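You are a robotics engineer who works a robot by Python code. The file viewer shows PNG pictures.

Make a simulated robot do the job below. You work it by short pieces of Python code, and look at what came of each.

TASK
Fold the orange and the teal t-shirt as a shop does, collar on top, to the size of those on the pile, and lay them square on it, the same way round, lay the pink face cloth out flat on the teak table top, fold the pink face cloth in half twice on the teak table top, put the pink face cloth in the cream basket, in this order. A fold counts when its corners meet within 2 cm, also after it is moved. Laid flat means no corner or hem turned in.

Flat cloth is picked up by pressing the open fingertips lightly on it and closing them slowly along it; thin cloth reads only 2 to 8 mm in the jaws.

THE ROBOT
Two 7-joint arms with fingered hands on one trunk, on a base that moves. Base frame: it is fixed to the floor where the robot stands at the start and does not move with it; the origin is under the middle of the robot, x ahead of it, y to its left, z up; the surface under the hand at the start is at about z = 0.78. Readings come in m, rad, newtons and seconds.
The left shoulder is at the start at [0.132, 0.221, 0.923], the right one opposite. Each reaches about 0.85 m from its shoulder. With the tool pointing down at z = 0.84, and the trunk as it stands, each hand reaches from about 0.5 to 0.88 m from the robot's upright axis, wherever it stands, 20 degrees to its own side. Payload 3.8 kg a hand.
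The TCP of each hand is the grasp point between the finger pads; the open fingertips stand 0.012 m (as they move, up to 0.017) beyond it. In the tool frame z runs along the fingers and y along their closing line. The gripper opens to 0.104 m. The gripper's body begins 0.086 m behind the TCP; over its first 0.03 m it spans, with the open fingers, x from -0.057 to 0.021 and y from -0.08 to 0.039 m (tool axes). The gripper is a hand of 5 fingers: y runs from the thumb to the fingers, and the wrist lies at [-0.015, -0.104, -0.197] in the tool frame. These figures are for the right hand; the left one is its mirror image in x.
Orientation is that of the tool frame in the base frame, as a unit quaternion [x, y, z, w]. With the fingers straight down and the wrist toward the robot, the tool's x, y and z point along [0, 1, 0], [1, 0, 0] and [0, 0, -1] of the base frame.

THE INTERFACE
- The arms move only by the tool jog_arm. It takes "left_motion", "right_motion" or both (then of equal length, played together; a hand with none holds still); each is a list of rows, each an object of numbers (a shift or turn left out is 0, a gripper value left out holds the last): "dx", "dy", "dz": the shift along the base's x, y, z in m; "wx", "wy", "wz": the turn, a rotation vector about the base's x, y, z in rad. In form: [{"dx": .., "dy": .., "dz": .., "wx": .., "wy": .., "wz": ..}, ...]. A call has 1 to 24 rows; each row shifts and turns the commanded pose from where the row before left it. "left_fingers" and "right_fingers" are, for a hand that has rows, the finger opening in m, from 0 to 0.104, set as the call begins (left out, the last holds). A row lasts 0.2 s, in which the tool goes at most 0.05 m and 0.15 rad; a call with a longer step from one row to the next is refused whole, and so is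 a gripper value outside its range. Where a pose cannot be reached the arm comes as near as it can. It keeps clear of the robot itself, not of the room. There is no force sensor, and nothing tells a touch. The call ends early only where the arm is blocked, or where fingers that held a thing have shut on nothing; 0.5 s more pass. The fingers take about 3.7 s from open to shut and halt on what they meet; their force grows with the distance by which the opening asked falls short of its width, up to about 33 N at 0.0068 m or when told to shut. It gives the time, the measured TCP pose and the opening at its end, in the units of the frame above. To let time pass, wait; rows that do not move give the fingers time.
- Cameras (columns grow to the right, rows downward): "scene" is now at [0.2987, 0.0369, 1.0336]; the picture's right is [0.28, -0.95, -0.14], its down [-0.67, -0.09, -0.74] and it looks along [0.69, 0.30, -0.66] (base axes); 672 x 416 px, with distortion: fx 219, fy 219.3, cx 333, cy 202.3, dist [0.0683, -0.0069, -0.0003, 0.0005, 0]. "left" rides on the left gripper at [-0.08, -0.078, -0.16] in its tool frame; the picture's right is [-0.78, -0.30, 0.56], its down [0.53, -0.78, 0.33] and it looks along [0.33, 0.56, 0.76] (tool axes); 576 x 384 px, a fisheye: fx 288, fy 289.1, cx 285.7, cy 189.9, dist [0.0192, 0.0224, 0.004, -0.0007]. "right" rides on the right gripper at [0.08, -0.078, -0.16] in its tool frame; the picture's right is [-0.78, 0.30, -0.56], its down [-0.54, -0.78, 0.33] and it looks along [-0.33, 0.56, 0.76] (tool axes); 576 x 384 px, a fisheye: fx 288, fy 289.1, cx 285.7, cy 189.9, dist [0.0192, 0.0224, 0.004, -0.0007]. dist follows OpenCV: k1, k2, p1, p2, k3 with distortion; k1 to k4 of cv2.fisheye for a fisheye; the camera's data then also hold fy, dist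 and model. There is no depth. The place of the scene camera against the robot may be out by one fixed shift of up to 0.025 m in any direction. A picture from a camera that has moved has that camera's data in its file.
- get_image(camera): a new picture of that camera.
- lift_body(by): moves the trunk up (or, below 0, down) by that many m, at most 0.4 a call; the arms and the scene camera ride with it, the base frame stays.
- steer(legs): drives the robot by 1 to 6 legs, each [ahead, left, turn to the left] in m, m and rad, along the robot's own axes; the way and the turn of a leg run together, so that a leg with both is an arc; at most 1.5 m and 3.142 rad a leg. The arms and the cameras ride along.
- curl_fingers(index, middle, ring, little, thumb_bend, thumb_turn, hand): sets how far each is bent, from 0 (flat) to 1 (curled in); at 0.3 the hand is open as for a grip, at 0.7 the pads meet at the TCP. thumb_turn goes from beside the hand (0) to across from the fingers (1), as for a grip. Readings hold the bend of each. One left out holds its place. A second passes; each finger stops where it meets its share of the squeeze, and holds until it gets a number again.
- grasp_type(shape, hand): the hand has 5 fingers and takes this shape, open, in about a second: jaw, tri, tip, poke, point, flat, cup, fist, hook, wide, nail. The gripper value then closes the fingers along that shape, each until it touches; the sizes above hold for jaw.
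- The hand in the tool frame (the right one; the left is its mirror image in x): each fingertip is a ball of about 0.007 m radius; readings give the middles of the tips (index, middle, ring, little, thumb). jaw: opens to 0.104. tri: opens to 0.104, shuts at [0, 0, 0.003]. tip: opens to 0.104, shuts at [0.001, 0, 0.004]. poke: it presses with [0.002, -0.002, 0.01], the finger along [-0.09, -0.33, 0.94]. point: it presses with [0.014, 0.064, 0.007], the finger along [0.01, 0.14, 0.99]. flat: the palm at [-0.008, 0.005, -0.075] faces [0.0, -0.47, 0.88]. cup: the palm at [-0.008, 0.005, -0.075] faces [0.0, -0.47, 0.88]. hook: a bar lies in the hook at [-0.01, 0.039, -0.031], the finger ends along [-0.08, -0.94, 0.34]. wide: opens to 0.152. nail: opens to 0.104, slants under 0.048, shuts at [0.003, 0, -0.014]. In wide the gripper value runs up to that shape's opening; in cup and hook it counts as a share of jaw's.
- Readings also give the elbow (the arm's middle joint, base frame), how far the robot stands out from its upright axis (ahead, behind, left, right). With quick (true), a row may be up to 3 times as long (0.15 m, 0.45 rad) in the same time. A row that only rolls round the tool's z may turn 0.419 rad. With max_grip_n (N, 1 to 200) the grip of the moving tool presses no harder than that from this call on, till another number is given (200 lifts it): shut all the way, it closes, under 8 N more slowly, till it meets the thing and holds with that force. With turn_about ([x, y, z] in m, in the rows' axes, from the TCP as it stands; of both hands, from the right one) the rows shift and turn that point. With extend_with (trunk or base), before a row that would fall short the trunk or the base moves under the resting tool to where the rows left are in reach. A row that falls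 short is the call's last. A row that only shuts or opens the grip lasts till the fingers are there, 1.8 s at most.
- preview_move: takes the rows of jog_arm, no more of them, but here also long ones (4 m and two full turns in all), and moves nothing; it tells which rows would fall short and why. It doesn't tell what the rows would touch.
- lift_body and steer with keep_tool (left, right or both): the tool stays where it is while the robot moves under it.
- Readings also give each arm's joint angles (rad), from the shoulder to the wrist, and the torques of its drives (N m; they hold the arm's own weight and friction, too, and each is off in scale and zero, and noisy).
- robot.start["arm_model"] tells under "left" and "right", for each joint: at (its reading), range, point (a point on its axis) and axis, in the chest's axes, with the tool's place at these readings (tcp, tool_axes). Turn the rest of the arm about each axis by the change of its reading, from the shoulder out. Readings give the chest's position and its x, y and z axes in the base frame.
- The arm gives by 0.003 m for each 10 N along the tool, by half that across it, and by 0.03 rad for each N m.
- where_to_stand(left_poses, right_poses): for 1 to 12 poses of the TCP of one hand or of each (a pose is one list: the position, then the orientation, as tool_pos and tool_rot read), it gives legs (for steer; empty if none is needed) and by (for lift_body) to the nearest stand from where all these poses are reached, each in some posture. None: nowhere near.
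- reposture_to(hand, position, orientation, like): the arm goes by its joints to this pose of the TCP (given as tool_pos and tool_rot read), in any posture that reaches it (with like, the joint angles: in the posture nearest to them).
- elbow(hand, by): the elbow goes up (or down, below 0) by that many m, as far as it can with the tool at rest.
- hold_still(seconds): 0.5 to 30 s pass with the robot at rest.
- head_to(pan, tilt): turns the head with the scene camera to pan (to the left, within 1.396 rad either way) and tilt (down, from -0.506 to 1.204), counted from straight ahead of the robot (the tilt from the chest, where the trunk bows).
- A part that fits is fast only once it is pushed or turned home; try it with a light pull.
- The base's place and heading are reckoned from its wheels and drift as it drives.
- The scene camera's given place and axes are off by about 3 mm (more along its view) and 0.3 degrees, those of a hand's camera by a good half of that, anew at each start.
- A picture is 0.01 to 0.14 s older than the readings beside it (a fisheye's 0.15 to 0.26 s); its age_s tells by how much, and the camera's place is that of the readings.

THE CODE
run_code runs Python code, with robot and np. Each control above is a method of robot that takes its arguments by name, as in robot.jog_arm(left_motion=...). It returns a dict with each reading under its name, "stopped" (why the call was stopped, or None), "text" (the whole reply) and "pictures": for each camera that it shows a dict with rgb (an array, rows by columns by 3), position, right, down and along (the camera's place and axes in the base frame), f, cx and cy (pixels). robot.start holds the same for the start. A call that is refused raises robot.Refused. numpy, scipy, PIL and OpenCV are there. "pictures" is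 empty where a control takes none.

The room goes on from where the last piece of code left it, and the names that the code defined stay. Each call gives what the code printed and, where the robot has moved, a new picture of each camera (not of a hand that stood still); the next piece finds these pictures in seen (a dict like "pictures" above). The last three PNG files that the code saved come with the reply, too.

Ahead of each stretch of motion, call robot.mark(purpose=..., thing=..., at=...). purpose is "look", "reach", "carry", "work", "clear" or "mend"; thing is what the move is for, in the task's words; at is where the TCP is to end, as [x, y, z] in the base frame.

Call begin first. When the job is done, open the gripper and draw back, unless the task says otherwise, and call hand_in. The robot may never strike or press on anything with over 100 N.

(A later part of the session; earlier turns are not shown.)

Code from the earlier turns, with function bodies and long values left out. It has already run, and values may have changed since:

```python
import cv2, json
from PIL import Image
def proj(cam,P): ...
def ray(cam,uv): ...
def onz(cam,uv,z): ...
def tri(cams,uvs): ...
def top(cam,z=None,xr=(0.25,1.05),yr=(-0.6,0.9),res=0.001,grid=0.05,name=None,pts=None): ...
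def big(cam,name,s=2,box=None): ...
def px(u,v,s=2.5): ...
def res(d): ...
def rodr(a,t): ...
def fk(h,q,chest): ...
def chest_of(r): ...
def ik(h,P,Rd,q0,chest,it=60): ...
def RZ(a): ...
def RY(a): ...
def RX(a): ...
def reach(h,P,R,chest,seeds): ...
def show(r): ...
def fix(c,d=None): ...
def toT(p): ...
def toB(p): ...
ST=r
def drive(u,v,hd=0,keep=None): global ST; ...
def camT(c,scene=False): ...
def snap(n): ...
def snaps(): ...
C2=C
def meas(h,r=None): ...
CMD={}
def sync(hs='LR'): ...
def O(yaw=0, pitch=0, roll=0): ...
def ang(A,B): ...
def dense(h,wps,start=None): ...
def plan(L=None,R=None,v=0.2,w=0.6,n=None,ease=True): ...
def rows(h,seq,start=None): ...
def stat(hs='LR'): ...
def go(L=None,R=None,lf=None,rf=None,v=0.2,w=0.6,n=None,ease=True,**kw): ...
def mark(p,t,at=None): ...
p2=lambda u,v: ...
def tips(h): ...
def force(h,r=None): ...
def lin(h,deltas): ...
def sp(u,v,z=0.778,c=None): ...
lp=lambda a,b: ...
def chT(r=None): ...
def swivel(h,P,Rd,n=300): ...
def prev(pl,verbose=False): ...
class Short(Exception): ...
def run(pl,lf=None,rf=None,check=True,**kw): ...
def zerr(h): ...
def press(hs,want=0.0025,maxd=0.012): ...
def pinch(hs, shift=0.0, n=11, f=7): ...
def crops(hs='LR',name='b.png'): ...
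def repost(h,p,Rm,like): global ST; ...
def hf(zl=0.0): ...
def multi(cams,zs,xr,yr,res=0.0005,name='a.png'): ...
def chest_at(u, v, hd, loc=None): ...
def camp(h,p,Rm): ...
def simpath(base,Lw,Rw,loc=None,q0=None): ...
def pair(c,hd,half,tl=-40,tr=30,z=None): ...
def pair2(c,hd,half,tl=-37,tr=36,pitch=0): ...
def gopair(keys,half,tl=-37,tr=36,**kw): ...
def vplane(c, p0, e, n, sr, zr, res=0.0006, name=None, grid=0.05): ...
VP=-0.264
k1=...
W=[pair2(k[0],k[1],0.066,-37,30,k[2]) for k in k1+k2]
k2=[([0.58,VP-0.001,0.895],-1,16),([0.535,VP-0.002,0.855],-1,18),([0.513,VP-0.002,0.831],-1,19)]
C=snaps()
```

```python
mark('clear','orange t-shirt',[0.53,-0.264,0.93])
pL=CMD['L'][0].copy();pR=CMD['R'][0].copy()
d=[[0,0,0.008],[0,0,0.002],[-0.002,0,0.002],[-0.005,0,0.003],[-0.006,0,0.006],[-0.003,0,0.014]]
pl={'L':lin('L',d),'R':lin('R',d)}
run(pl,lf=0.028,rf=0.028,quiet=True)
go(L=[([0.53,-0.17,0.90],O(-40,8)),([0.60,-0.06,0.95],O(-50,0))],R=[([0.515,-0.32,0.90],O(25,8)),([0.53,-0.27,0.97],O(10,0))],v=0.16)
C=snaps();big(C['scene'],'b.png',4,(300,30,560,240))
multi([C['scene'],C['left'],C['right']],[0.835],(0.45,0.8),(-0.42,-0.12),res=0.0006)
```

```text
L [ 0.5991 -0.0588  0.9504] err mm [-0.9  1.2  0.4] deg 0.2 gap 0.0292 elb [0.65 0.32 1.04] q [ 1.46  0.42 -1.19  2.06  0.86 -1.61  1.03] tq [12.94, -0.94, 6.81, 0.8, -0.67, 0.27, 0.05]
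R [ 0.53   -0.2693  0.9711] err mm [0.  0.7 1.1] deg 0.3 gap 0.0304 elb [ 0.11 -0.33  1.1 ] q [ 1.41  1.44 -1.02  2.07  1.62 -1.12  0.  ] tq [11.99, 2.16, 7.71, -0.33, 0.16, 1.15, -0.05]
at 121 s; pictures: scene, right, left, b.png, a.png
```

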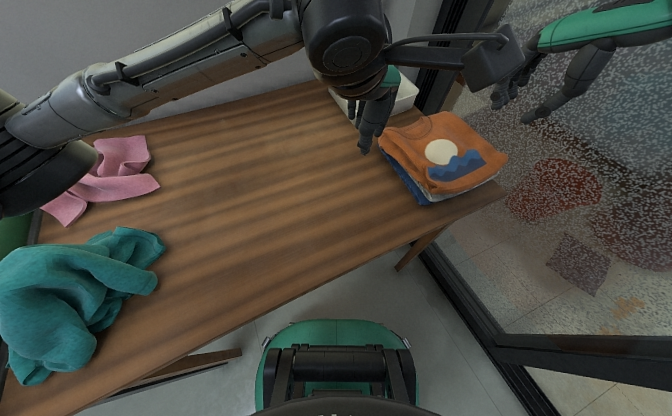

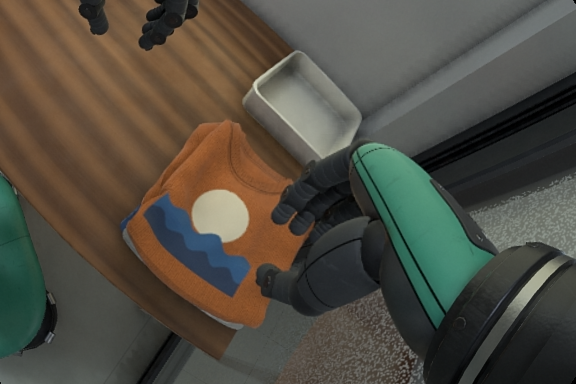

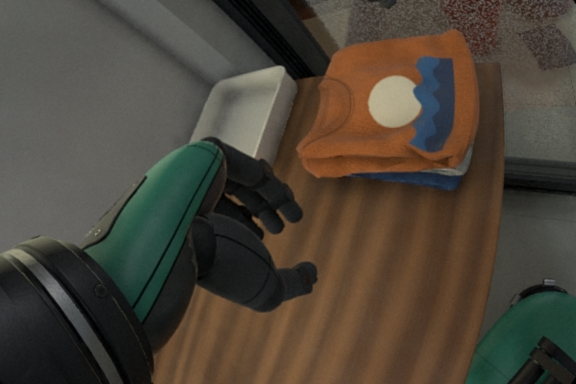

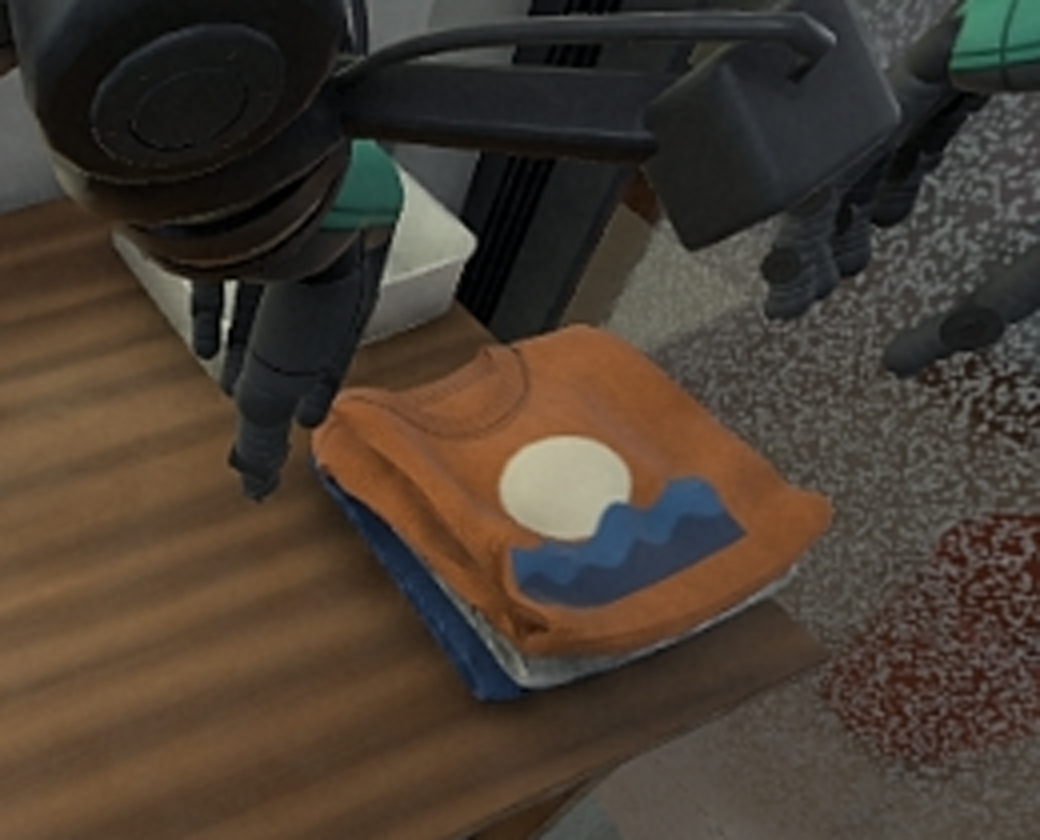

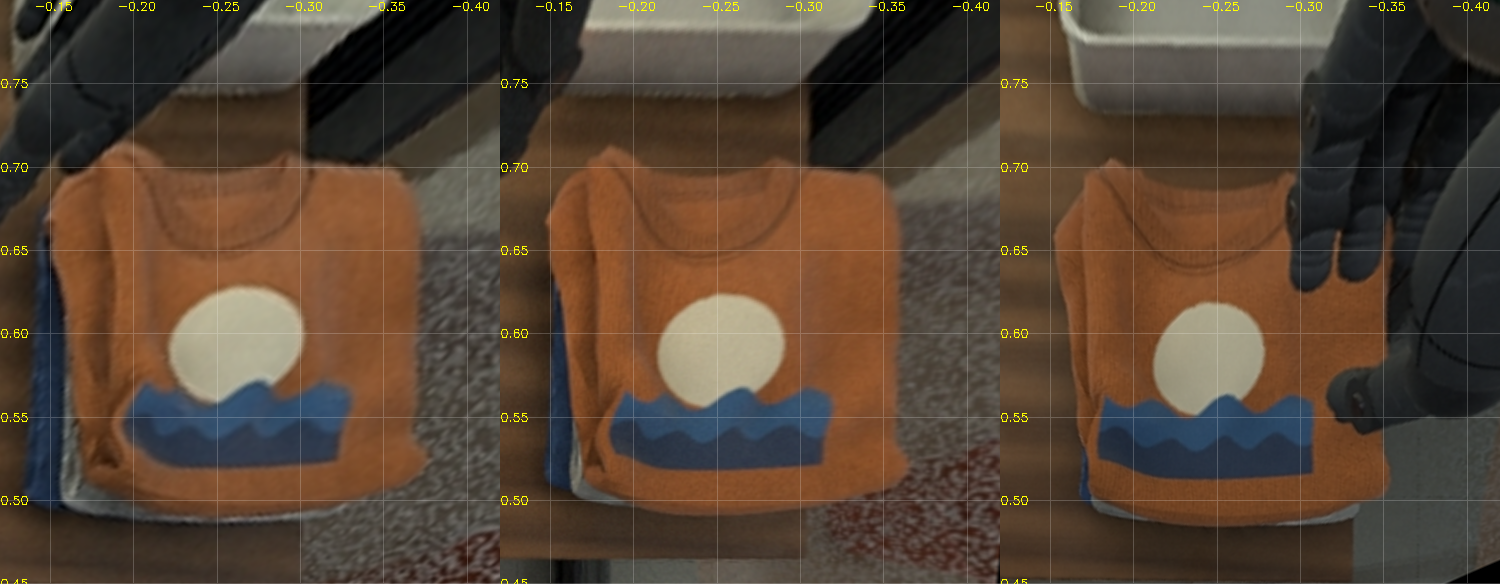

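```python
def enh(im,g=0.7): return (255*(im/255.)**g).astype(np.uint8)
def crop(c,box,s,g=0.75): return cv2.resize(enh(c['rgb'][box[1]:box[3],box[0]:box[2]],g),None,fx=s,fy=s,interpolation=cv2.INTER_CUBIC)
Image.fromarray(crop(C2['left'],(310,180,490,384),5)).save('a.png')
Image.fromarray(crop(C['scene'],(0,210,190,400),5.5)).save('b.png')
Image.fromarray(crop(C2['scene'],(55,155,220,290),7)).save('c.png')
```

```text
at 121 s; pictures: a.png, b.png, c.png
```

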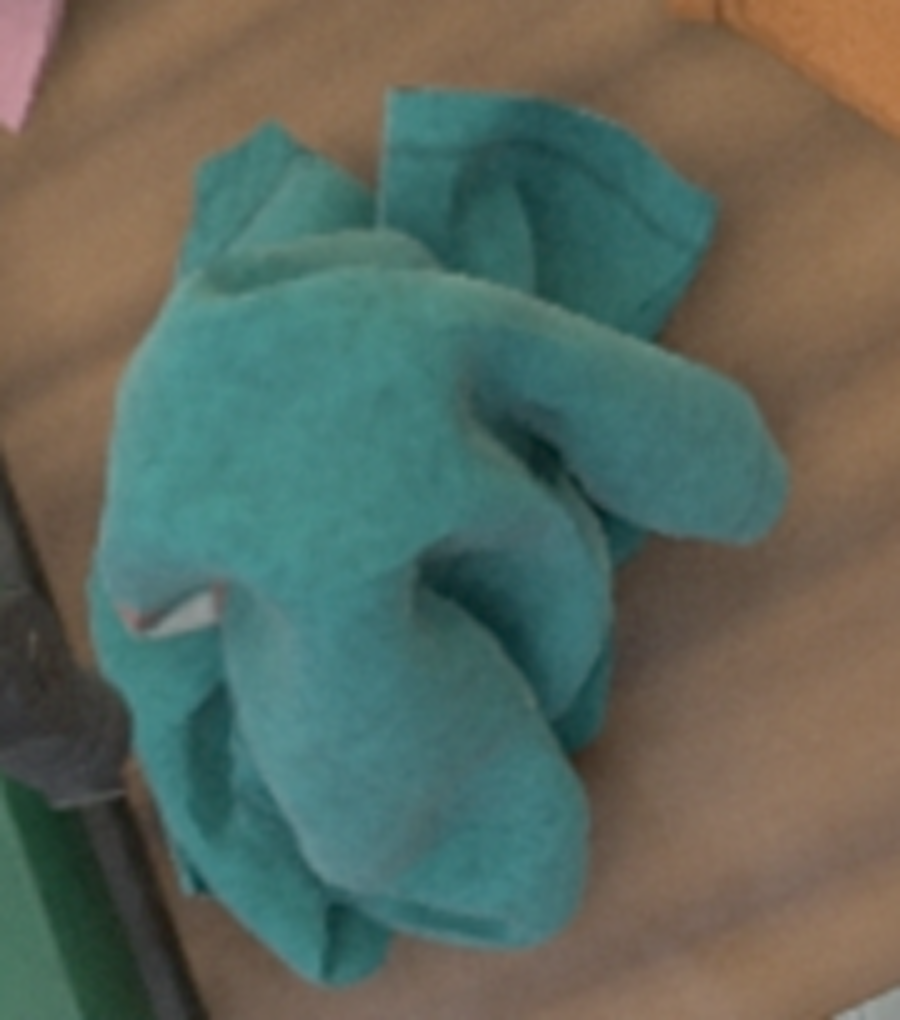

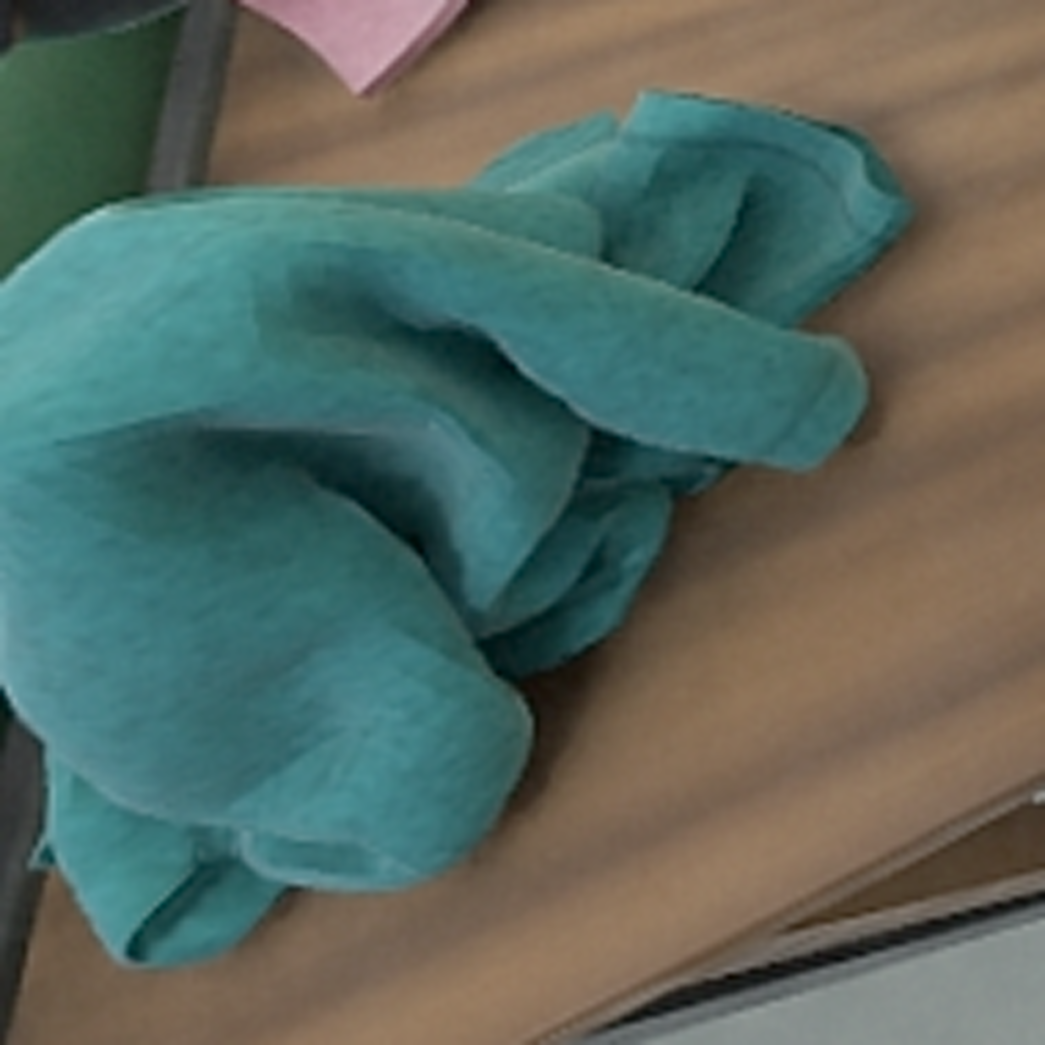

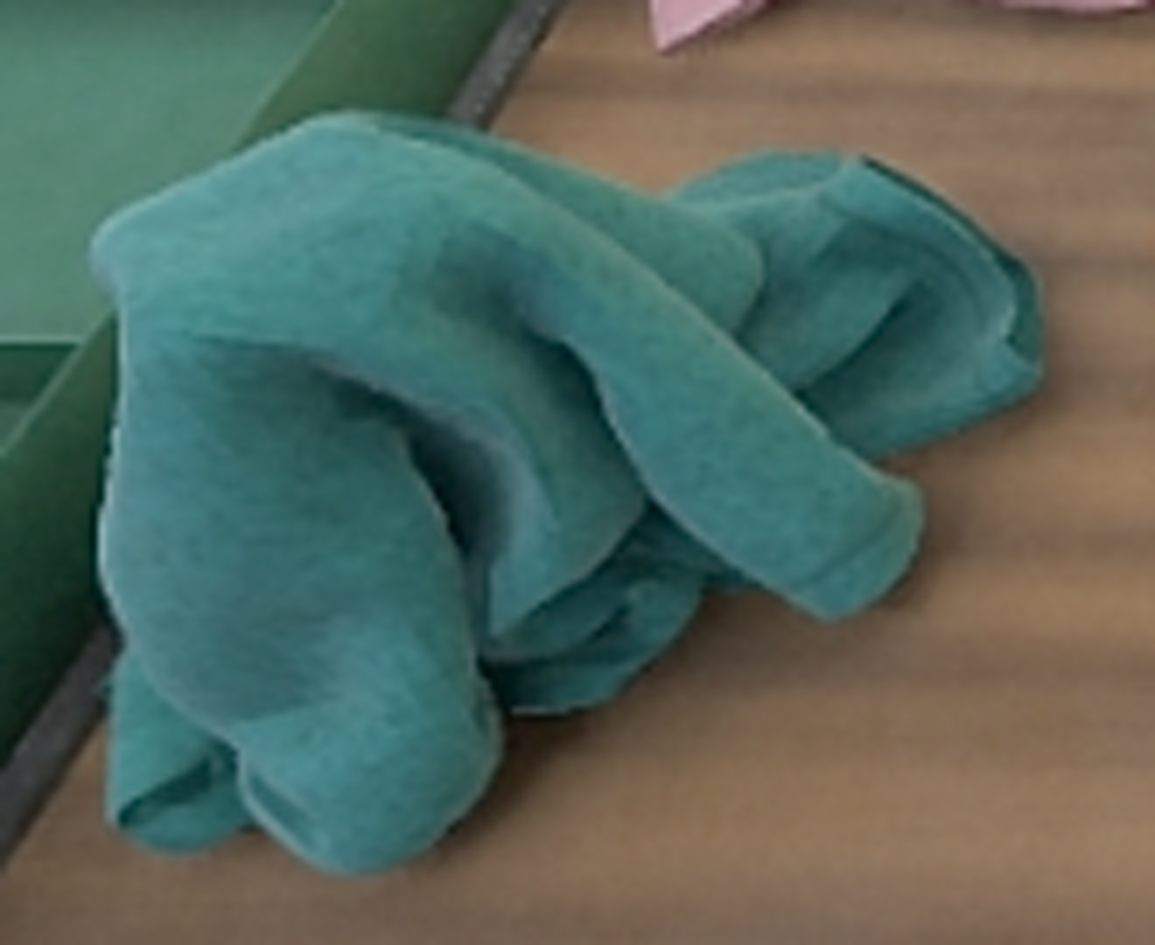

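```python
mark('reach','teal t-shirt',[0.69,0.385,0.79])
drive(0.17,0.20,0);sync();stat()
go(L=[([0.60,0.36,1.0],O(-45)),([0.58,0.56,1.02],O(-50))],R=[([0.67,0.10,0.95],O(60)),([0.685,0.30,0.90],O(88))],rf=0.045,v=0.22)
C=snaps()
multi([C['scene'],C['left'],C['right']],[0.79],(0.48,0.82),(0.28,0.58),res=0.0006)
big(C['right'],'b.png',2)
```

```text
base [0.171 0.199 0.   ] 1.52 None
L [0.6259 0.161  0.9503] err mm [0. 0. 0.] deg 0.0 gap 0.0292 elb [0.49 0.52 1.04] q [ 1.46  0.42 -1.19  2.06  0.86 -1.61  1.03] tq [12.76, -0.9, 7.05, 1.04, -0.68, 0.38, 0.0]
R [ 0.6619 -0.0579  0.9709] err mm [0. 0. 0.] deg 0.0 gap 0.0304 elb [ 0.32 -0.31  1.1 ] q [ 1.41  1.44 -1.02  2.07  1.63 -1.12 -0.  ] tq [11.68, 2.6, 7.42, -0.3, 0.0, 1.08, 0.05]
L [0.5798 0.5608 1.0199] err mm [-0.2  0.8 -0.1] deg 0.3 gap 0.0292 elb [0.21 0.71 1.14] q [ 1.16  1.73 -0.71  1.98  2.13 -1.24 -0.61] tq [5.43, 5.98, 7.31, -1.19, 0.29, 0.6, 0.05]
R [0.6842 0.3014 0.9004] err mm [-0.8  1.4  0.4] deg 0.3 gap 0.0443 elb [ 0.52 -0.08  1.04] q [ 1.48  0.31 -1.23  1.45  1.55 -1.2  -0.47] tq [21.6, -0.31, 7.94, 1.62, 0.3, 1.02, -0.03]
at 126 s; pictures: scene, right, left, a.png, b.png
```

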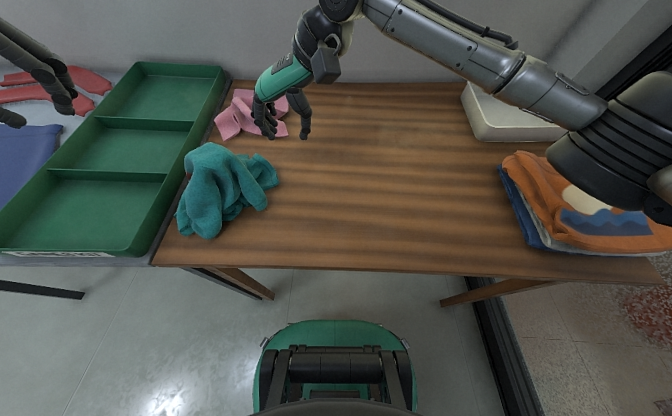

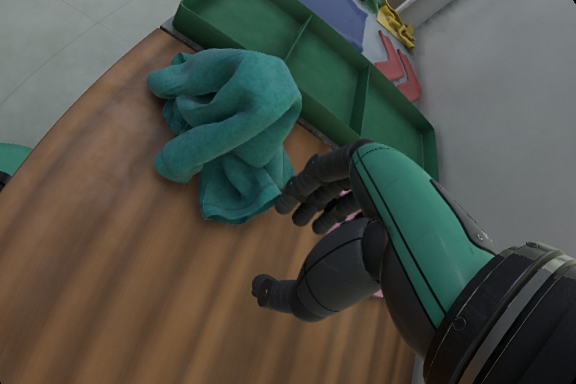

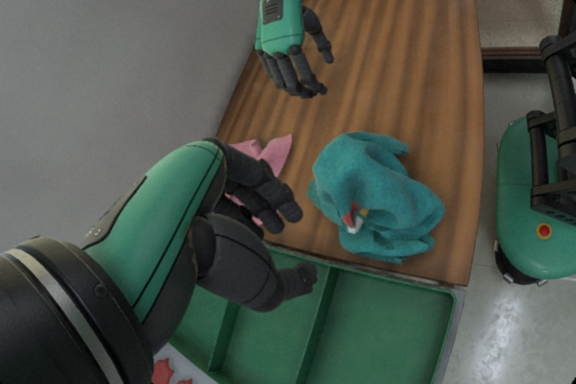

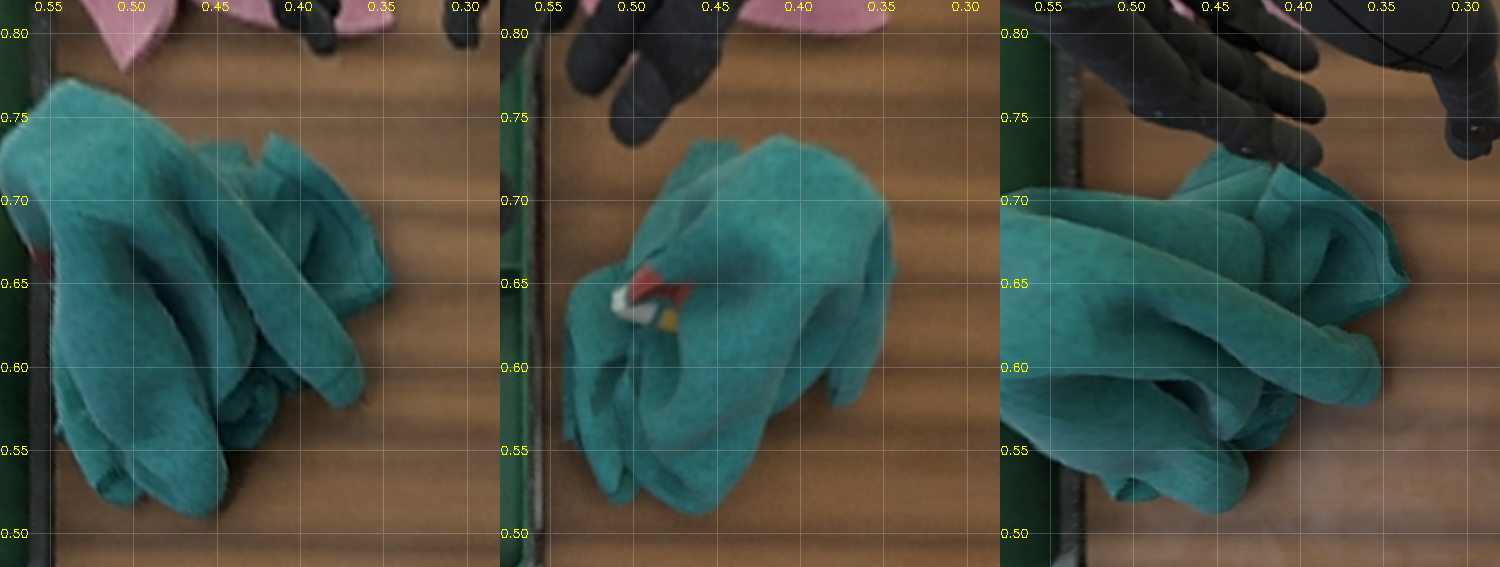

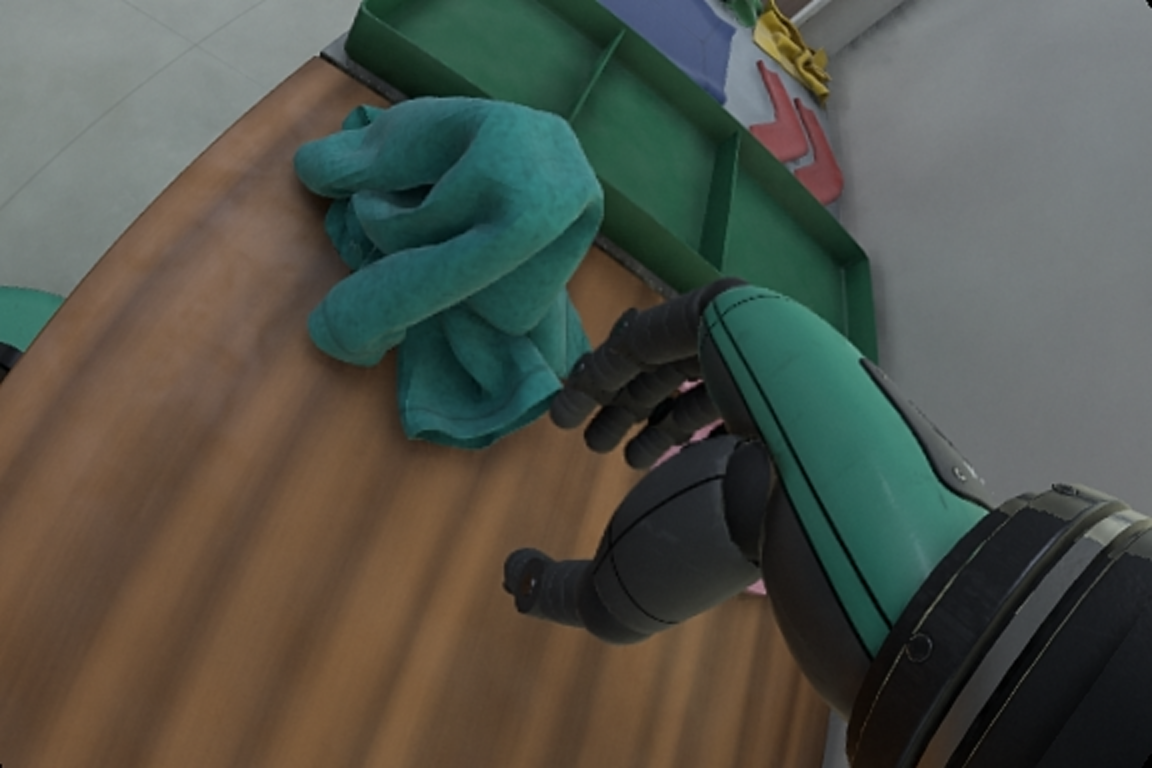

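```python
go(R=[([0.672,0.355,0.835],O(98)),([0.667,0.365,0.805],O(100)),([0.667,0.365,0.789],O(100))],rf=0.04,v=0.11)
press('R')
crops('R',name='c.png')
pinch('R',shift=0.006,n=12,f=9)
crops('R',name='a.png')
mark('work','teal t-shirt',[0.66,0.05,1.36])
go(R=[([0.667,0.355,0.82],O(100)),([0.667,0.31,0.87],O(95))],v=0.1)
print(ST['right_fingertips'])
```

```text
R [0.6669 0.3659 0.7912] err mm [-0.1  0.9  2.2] deg 0.4 gap 0.0407 elb [ 0.51 -0.    1.  ] q [ 1.34  0.06 -1.32  1.13  1.56 -1.1  -0.82] tq [18.06, -1.26, 4.57, 2.09, 0.0, 0.12, -0.04]
R [0.6669 0.3659 0.7912] err mm [-0.1  0.9  2.2] deg 0.4 gap 0.0407 elb [ 0.51 -0.    1.  ] q [ 1.34  0.06 -1.32  1.13  1.56 -1.1  -0.82] tq [18.06, -1.26, 4.57, 2.09, 0.0, 0.12, -0.04]
R [0.6656 0.3715 0.7919] err mm [-0.4  0.6  2.9] deg 0.3 gap 0.0 elb [ 0.51 -0.    1.  ] q [ 1.34  0.05 -1.32  1.12  1.56 -1.1  -0.81] tq [17.36, -2.23, 4.05, 1.95, 0.16, 0.44, -0.02]
R [[0.0064, 0.0051, 0.0051], [-0.0108, 0.0042, 0.0038], [-0.0287, -0.0009, -0.0002], [-0.0424, 0.0011, -0.0119], [-0.0003, -0.0086, 0.0038]]
R [0.6663 0.3098 0.8697] err mm [-0.7 -0.2 -0.3] deg 0.3 gap 0.0 elb [ 0.52 -0.07  1.02] q [ 1.42  0.29 -1.26  1.44  1.57 -1.18 -0.6 ] tq [21.99, -1.36, 7.51, 2.09, 0.55, 0.71, 0.08]
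[[0.0063, 0.0057, 0.0053], [-0.0108, 0.0042, 0.0038], [-0.0287, -0.0009, -0.0002], [-0.0424, 0.0011, -0.0119], [-0.0003, -0.0086, 0.0038]]
at 135 s; pictures: scene, right, c.png, a.png
```

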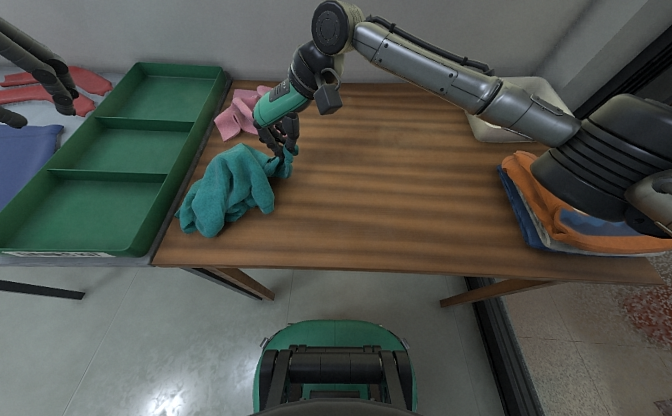

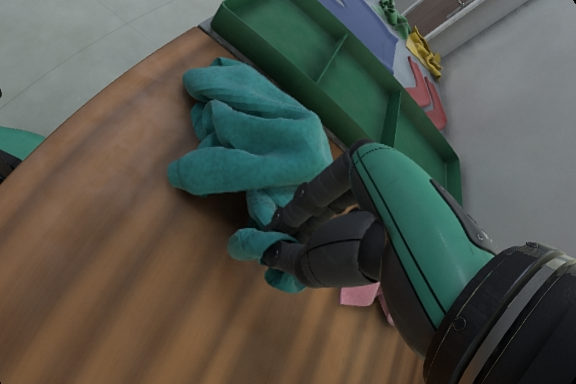

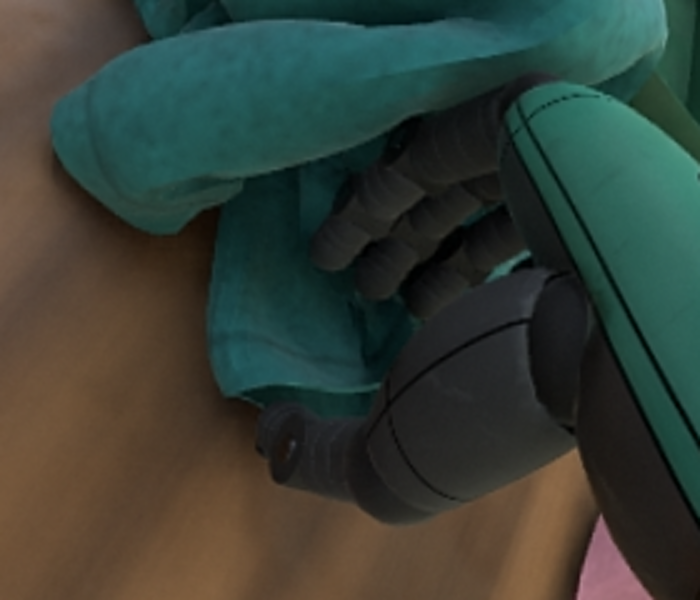

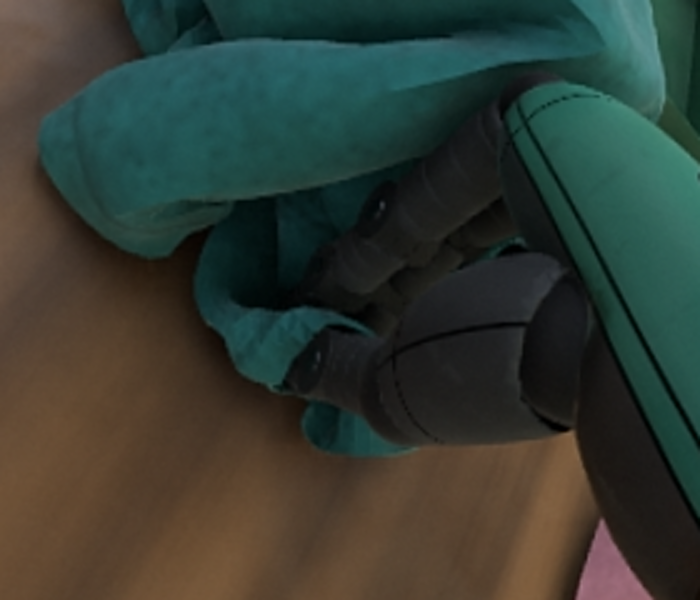

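```python
go(R=[([0.69,0.22,1.0],O(85,10)),([0.73,0.15,1.2],O(70,35)),([0.76,0.12,1.38],O(60,55))],v=0.2,w=0.5)
mark('look','teal t-shirt')
ST={**ST,**robot.head_to(pan=0.0,tilt=0.32)}
C=snaps()
Image.fromarray(crop(C['scene'],(230,0,500,330),3.3)).save('a.png')
Image.fromarray(crop(C['left'],(150,0,500,260),3.3)).save('b.png')
```

```text
R [0.7598 0.1208 1.3796] err mm [-0.2  0.8 -0.4] deg 0.1 gap 0.0 elb [ 0.49 -0.18  1.15] q [ 1.81  0.65 -0.65  1.37  1.84 -0.96 -0.28] tq [20.63, -0.24, 5.69, 1.23, 0.24, 1.8, 0.11]
at 140 s; pictures: scene, right, a.png, b.png
```

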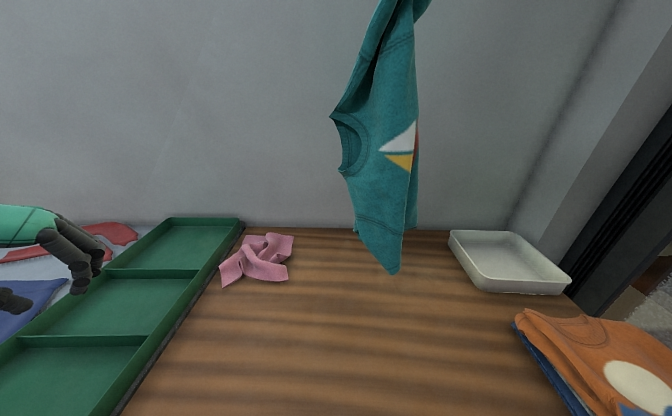

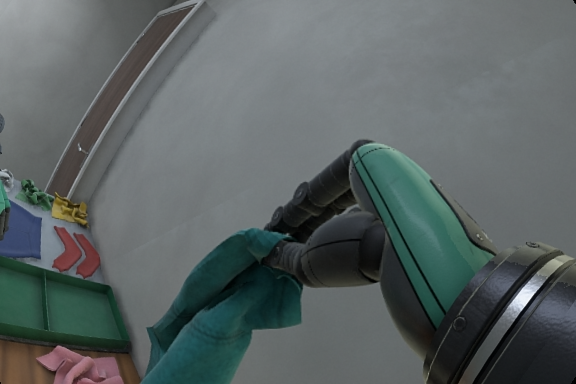

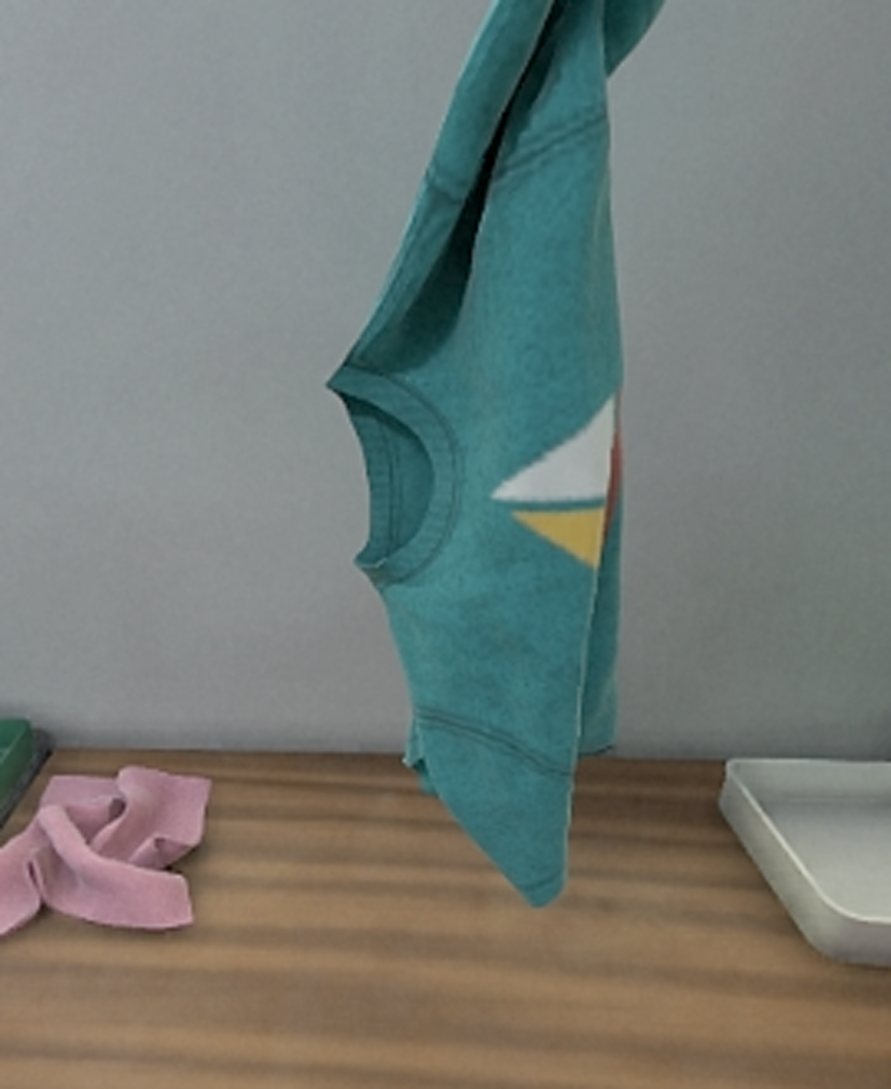

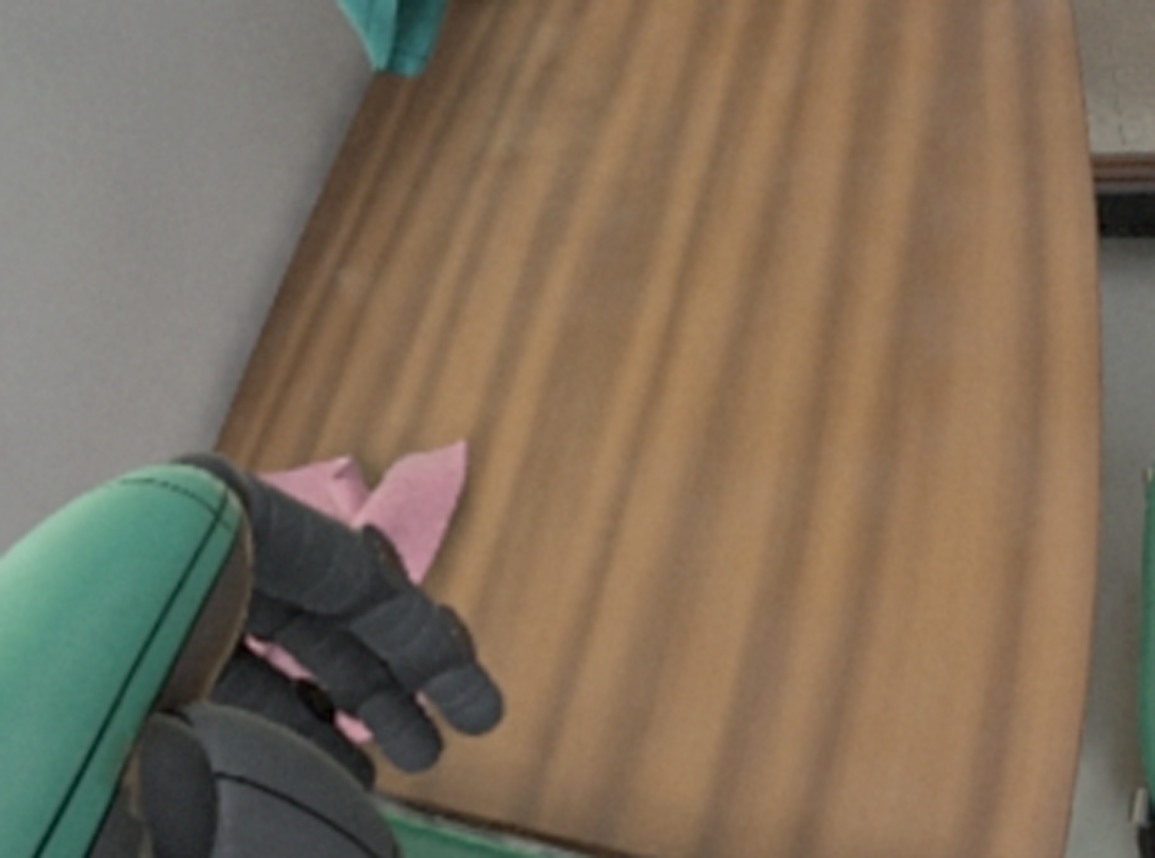

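```python
cs=lambda a,b:((a+.5)/3.3-.5+230,(b+.5)/3.3-.5);cl=lambda a,b:((a+.5)/3.3-.5+150,(b+.5)/3.3-.5)
for s in [(405,762),(428,792),(540,906),(612,748)]:
    for l in [(378,70),(412,75)]:
        print(s,l,tri([C['scene'],C['left']],[cs(*s),cl(*l)]))
cr=lambda a,b:(a,b)
print('neck',tri([C['scene'],C['right']],[cs(328,384),(148,329)]))
Image.fromarray(crop(C['scene'],(335,190,435,290),9)).save('a.png')
Image.fromarray(crop(C['left'],(225,0,325,50),9)).save('b.png')
```

```text
(405, 762) (378, 70) (array([0.82848392, 0.17572998, 0.93644208]), [0.0004, 0.0004])
(405, 762) (412, 75) (array([0.81628568, 0.17630667, 0.93349143]), [0.0092, 0.0092])
(428, 792) (378, 70) (array([0.8364021 , 0.15808844, 0.91719613]), [0.012, 0.012])
(428, 792) (412, 75) (array([0.82619553, 0.15749029, 0.91239404]), [0.0018, 0.0018])
(540, 906) (378, 70) (array([0.84877511, 0.08562719, 0.85562623]), [0.0615, 0.0615])
(540, 906) (412, 75) (array([0.85228152, 0.07474967, 0.83695724]), [0.0496, 0.0496])
(612, 748) (378, 70) (array([ 1.05720382, -0.06964235,  0.78767425]), [0.0046, 0.0046])
(612, 748) (412, 75) (array([ 1.02756111, -0.05958352,  0.78970386]), [0.0199, 0.0199])
neck (array([0.79116942, 0.22608681, 1.20103383]), [0.0049, 0.0049])
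at 140 s; pictures: a.png, b.png
```

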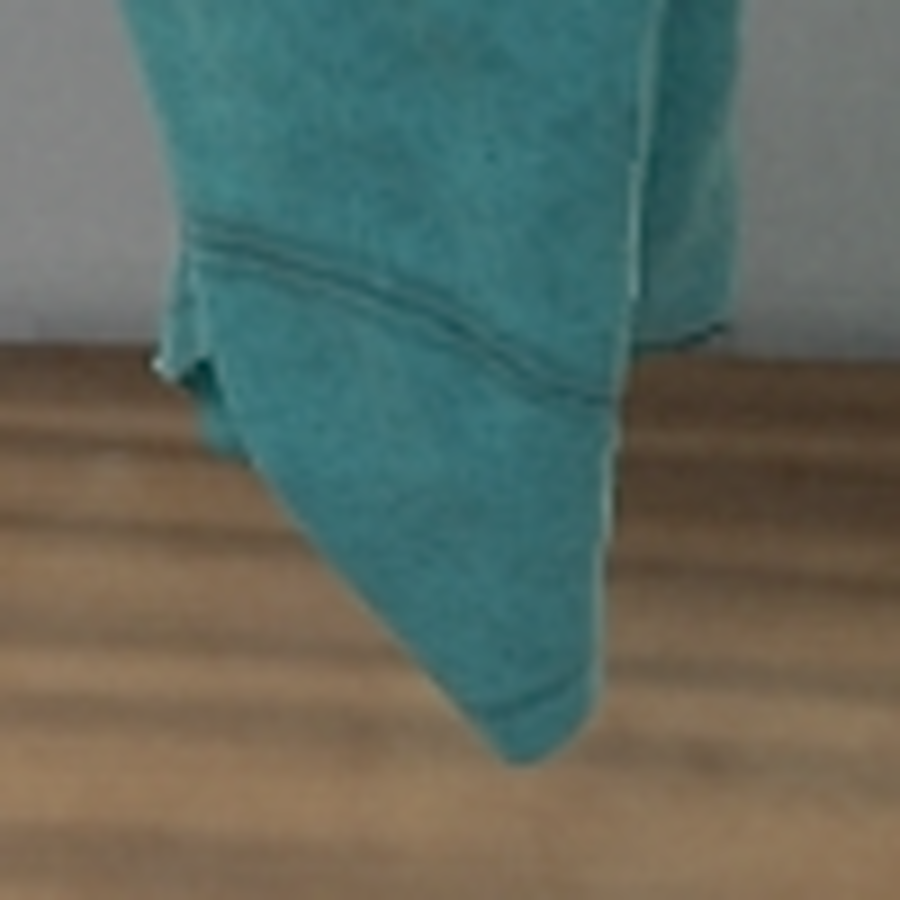

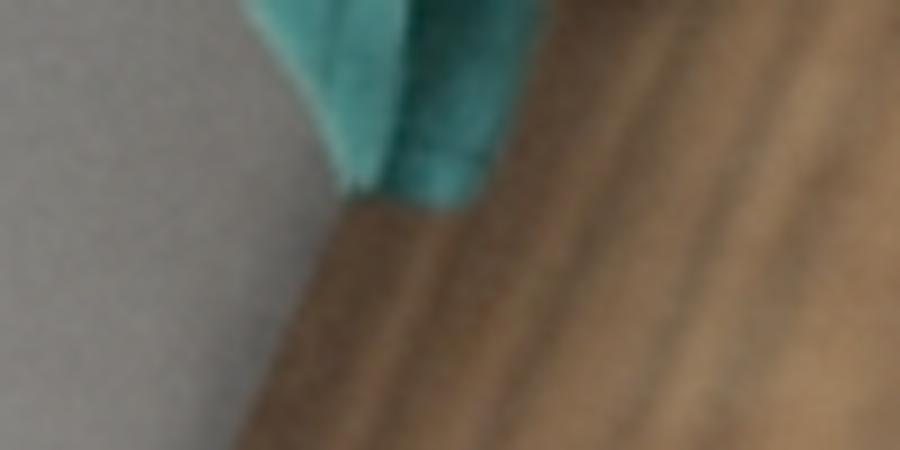

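```python
mark('reach','teal t-shirt',[0.83,0.165,0.95])
OH=O(0,0,-70)
go(L=[([0.74,0.42,1.0],O(-25,0,-35)),([0.815,0.27,0.98],OH)],lf=0.06,v=0.2)
C=snaps()
big(C['left'],'a.png',2)
Image.fromarray(crop(C['scene'],(250,140,450,300),5)).save('b.png')
```

```text
L [0.8155 0.2698 0.981 ] err mm [ 0.5 -0.2  1. ] deg 0.3 gap 0.0576 elb [0.42 0.6  0.98] q [ 1.1   0.73 -0.85  1.53  1.72 -0.6   0.7 ] tq [14.71, 2.81, 7.15, 3.48, 0.19, 0.94, -0.03]
at 144 s; pictures: scene, left, a.png, b.png
```

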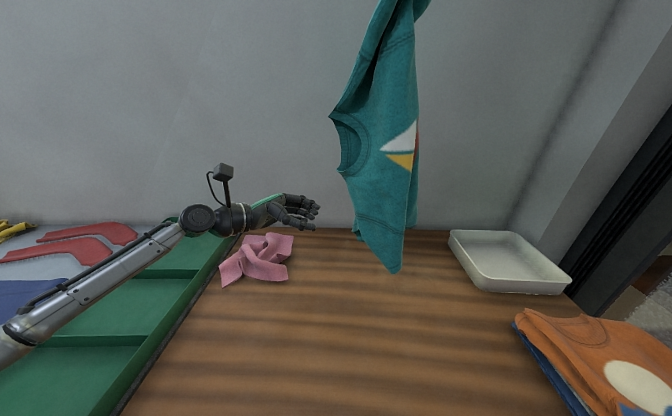

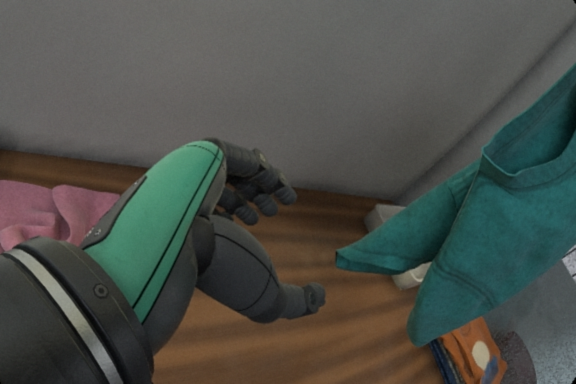

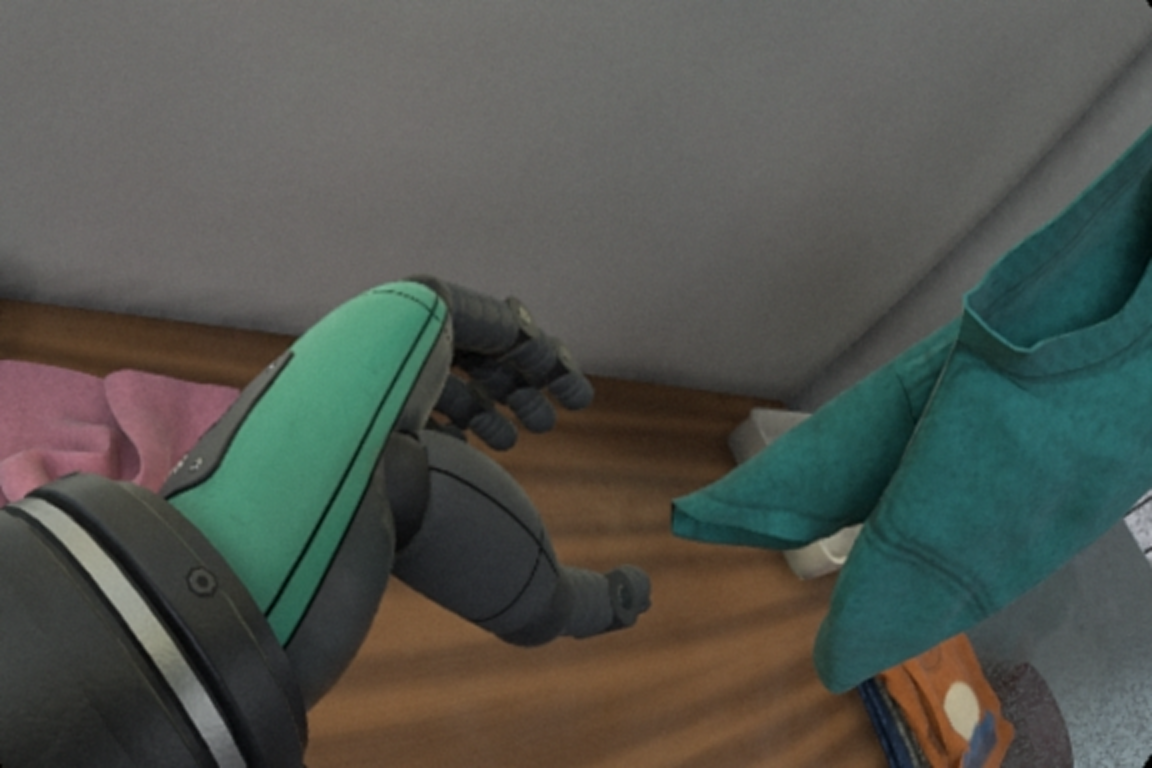

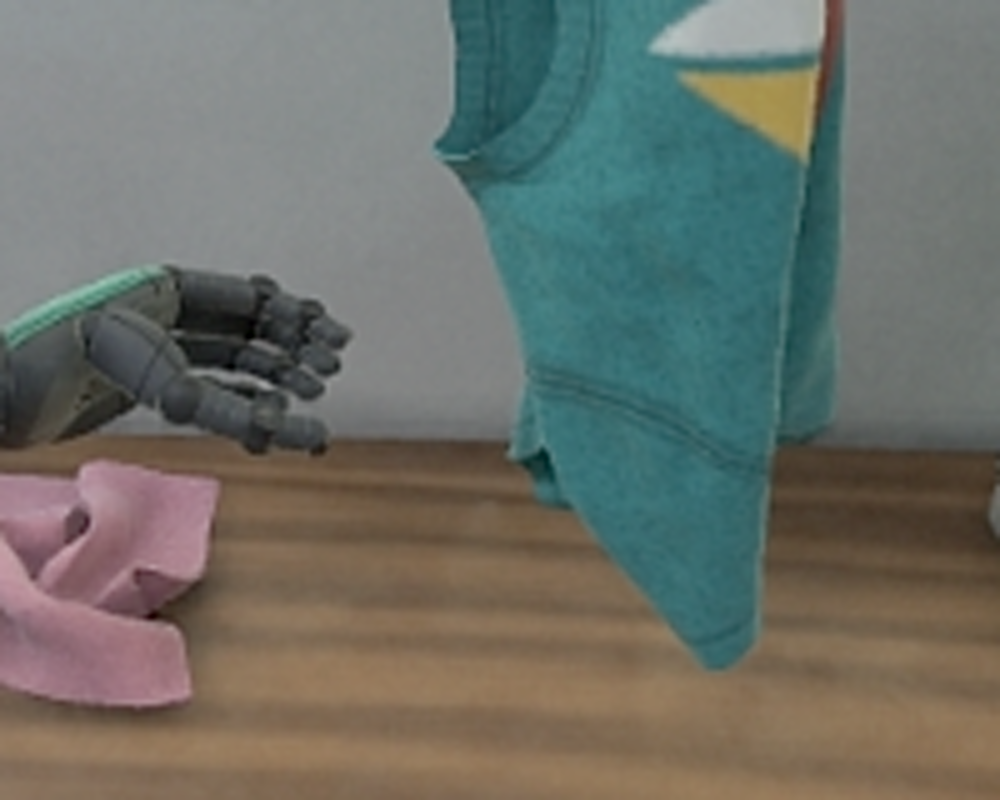

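```python
def avg(n,k=6):
    cs_=[snap(n) for _ in range(k)];c=dict(cs_[0]);c['rgb']=np.mean([x['rgb'].astype(float) for x in cs_],0).astype(np.uint8);return c
cL=avg('left');cS=avg('scene')
Image.fromarray(crop(cL,(325,150,495,300),7,0.6)).save('a.png')
Image.fromarray(crop(cS,(335,190,435,290),9,0.6)).save('b.png')
print(tri([cS,cL],[(352.3,231.5),(336.5,250.5)]),tri([cS,cL],[(358,240),(338,267)]))
print(tri([cS,cL],[(394,273.5),(417,346)]))
```

```text
(array([0.83025052, 0.17441986, 0.93499915]), [0.0032, 0.0032]) (array([0.82003728, 0.16007388, 0.91692179]), [0.0031, 0.0031])
(array([0.70777089, 0.09734963, 0.92683458]), [0.0042, 0.0042])
at 144 s; pictures: a.png, b.png
```

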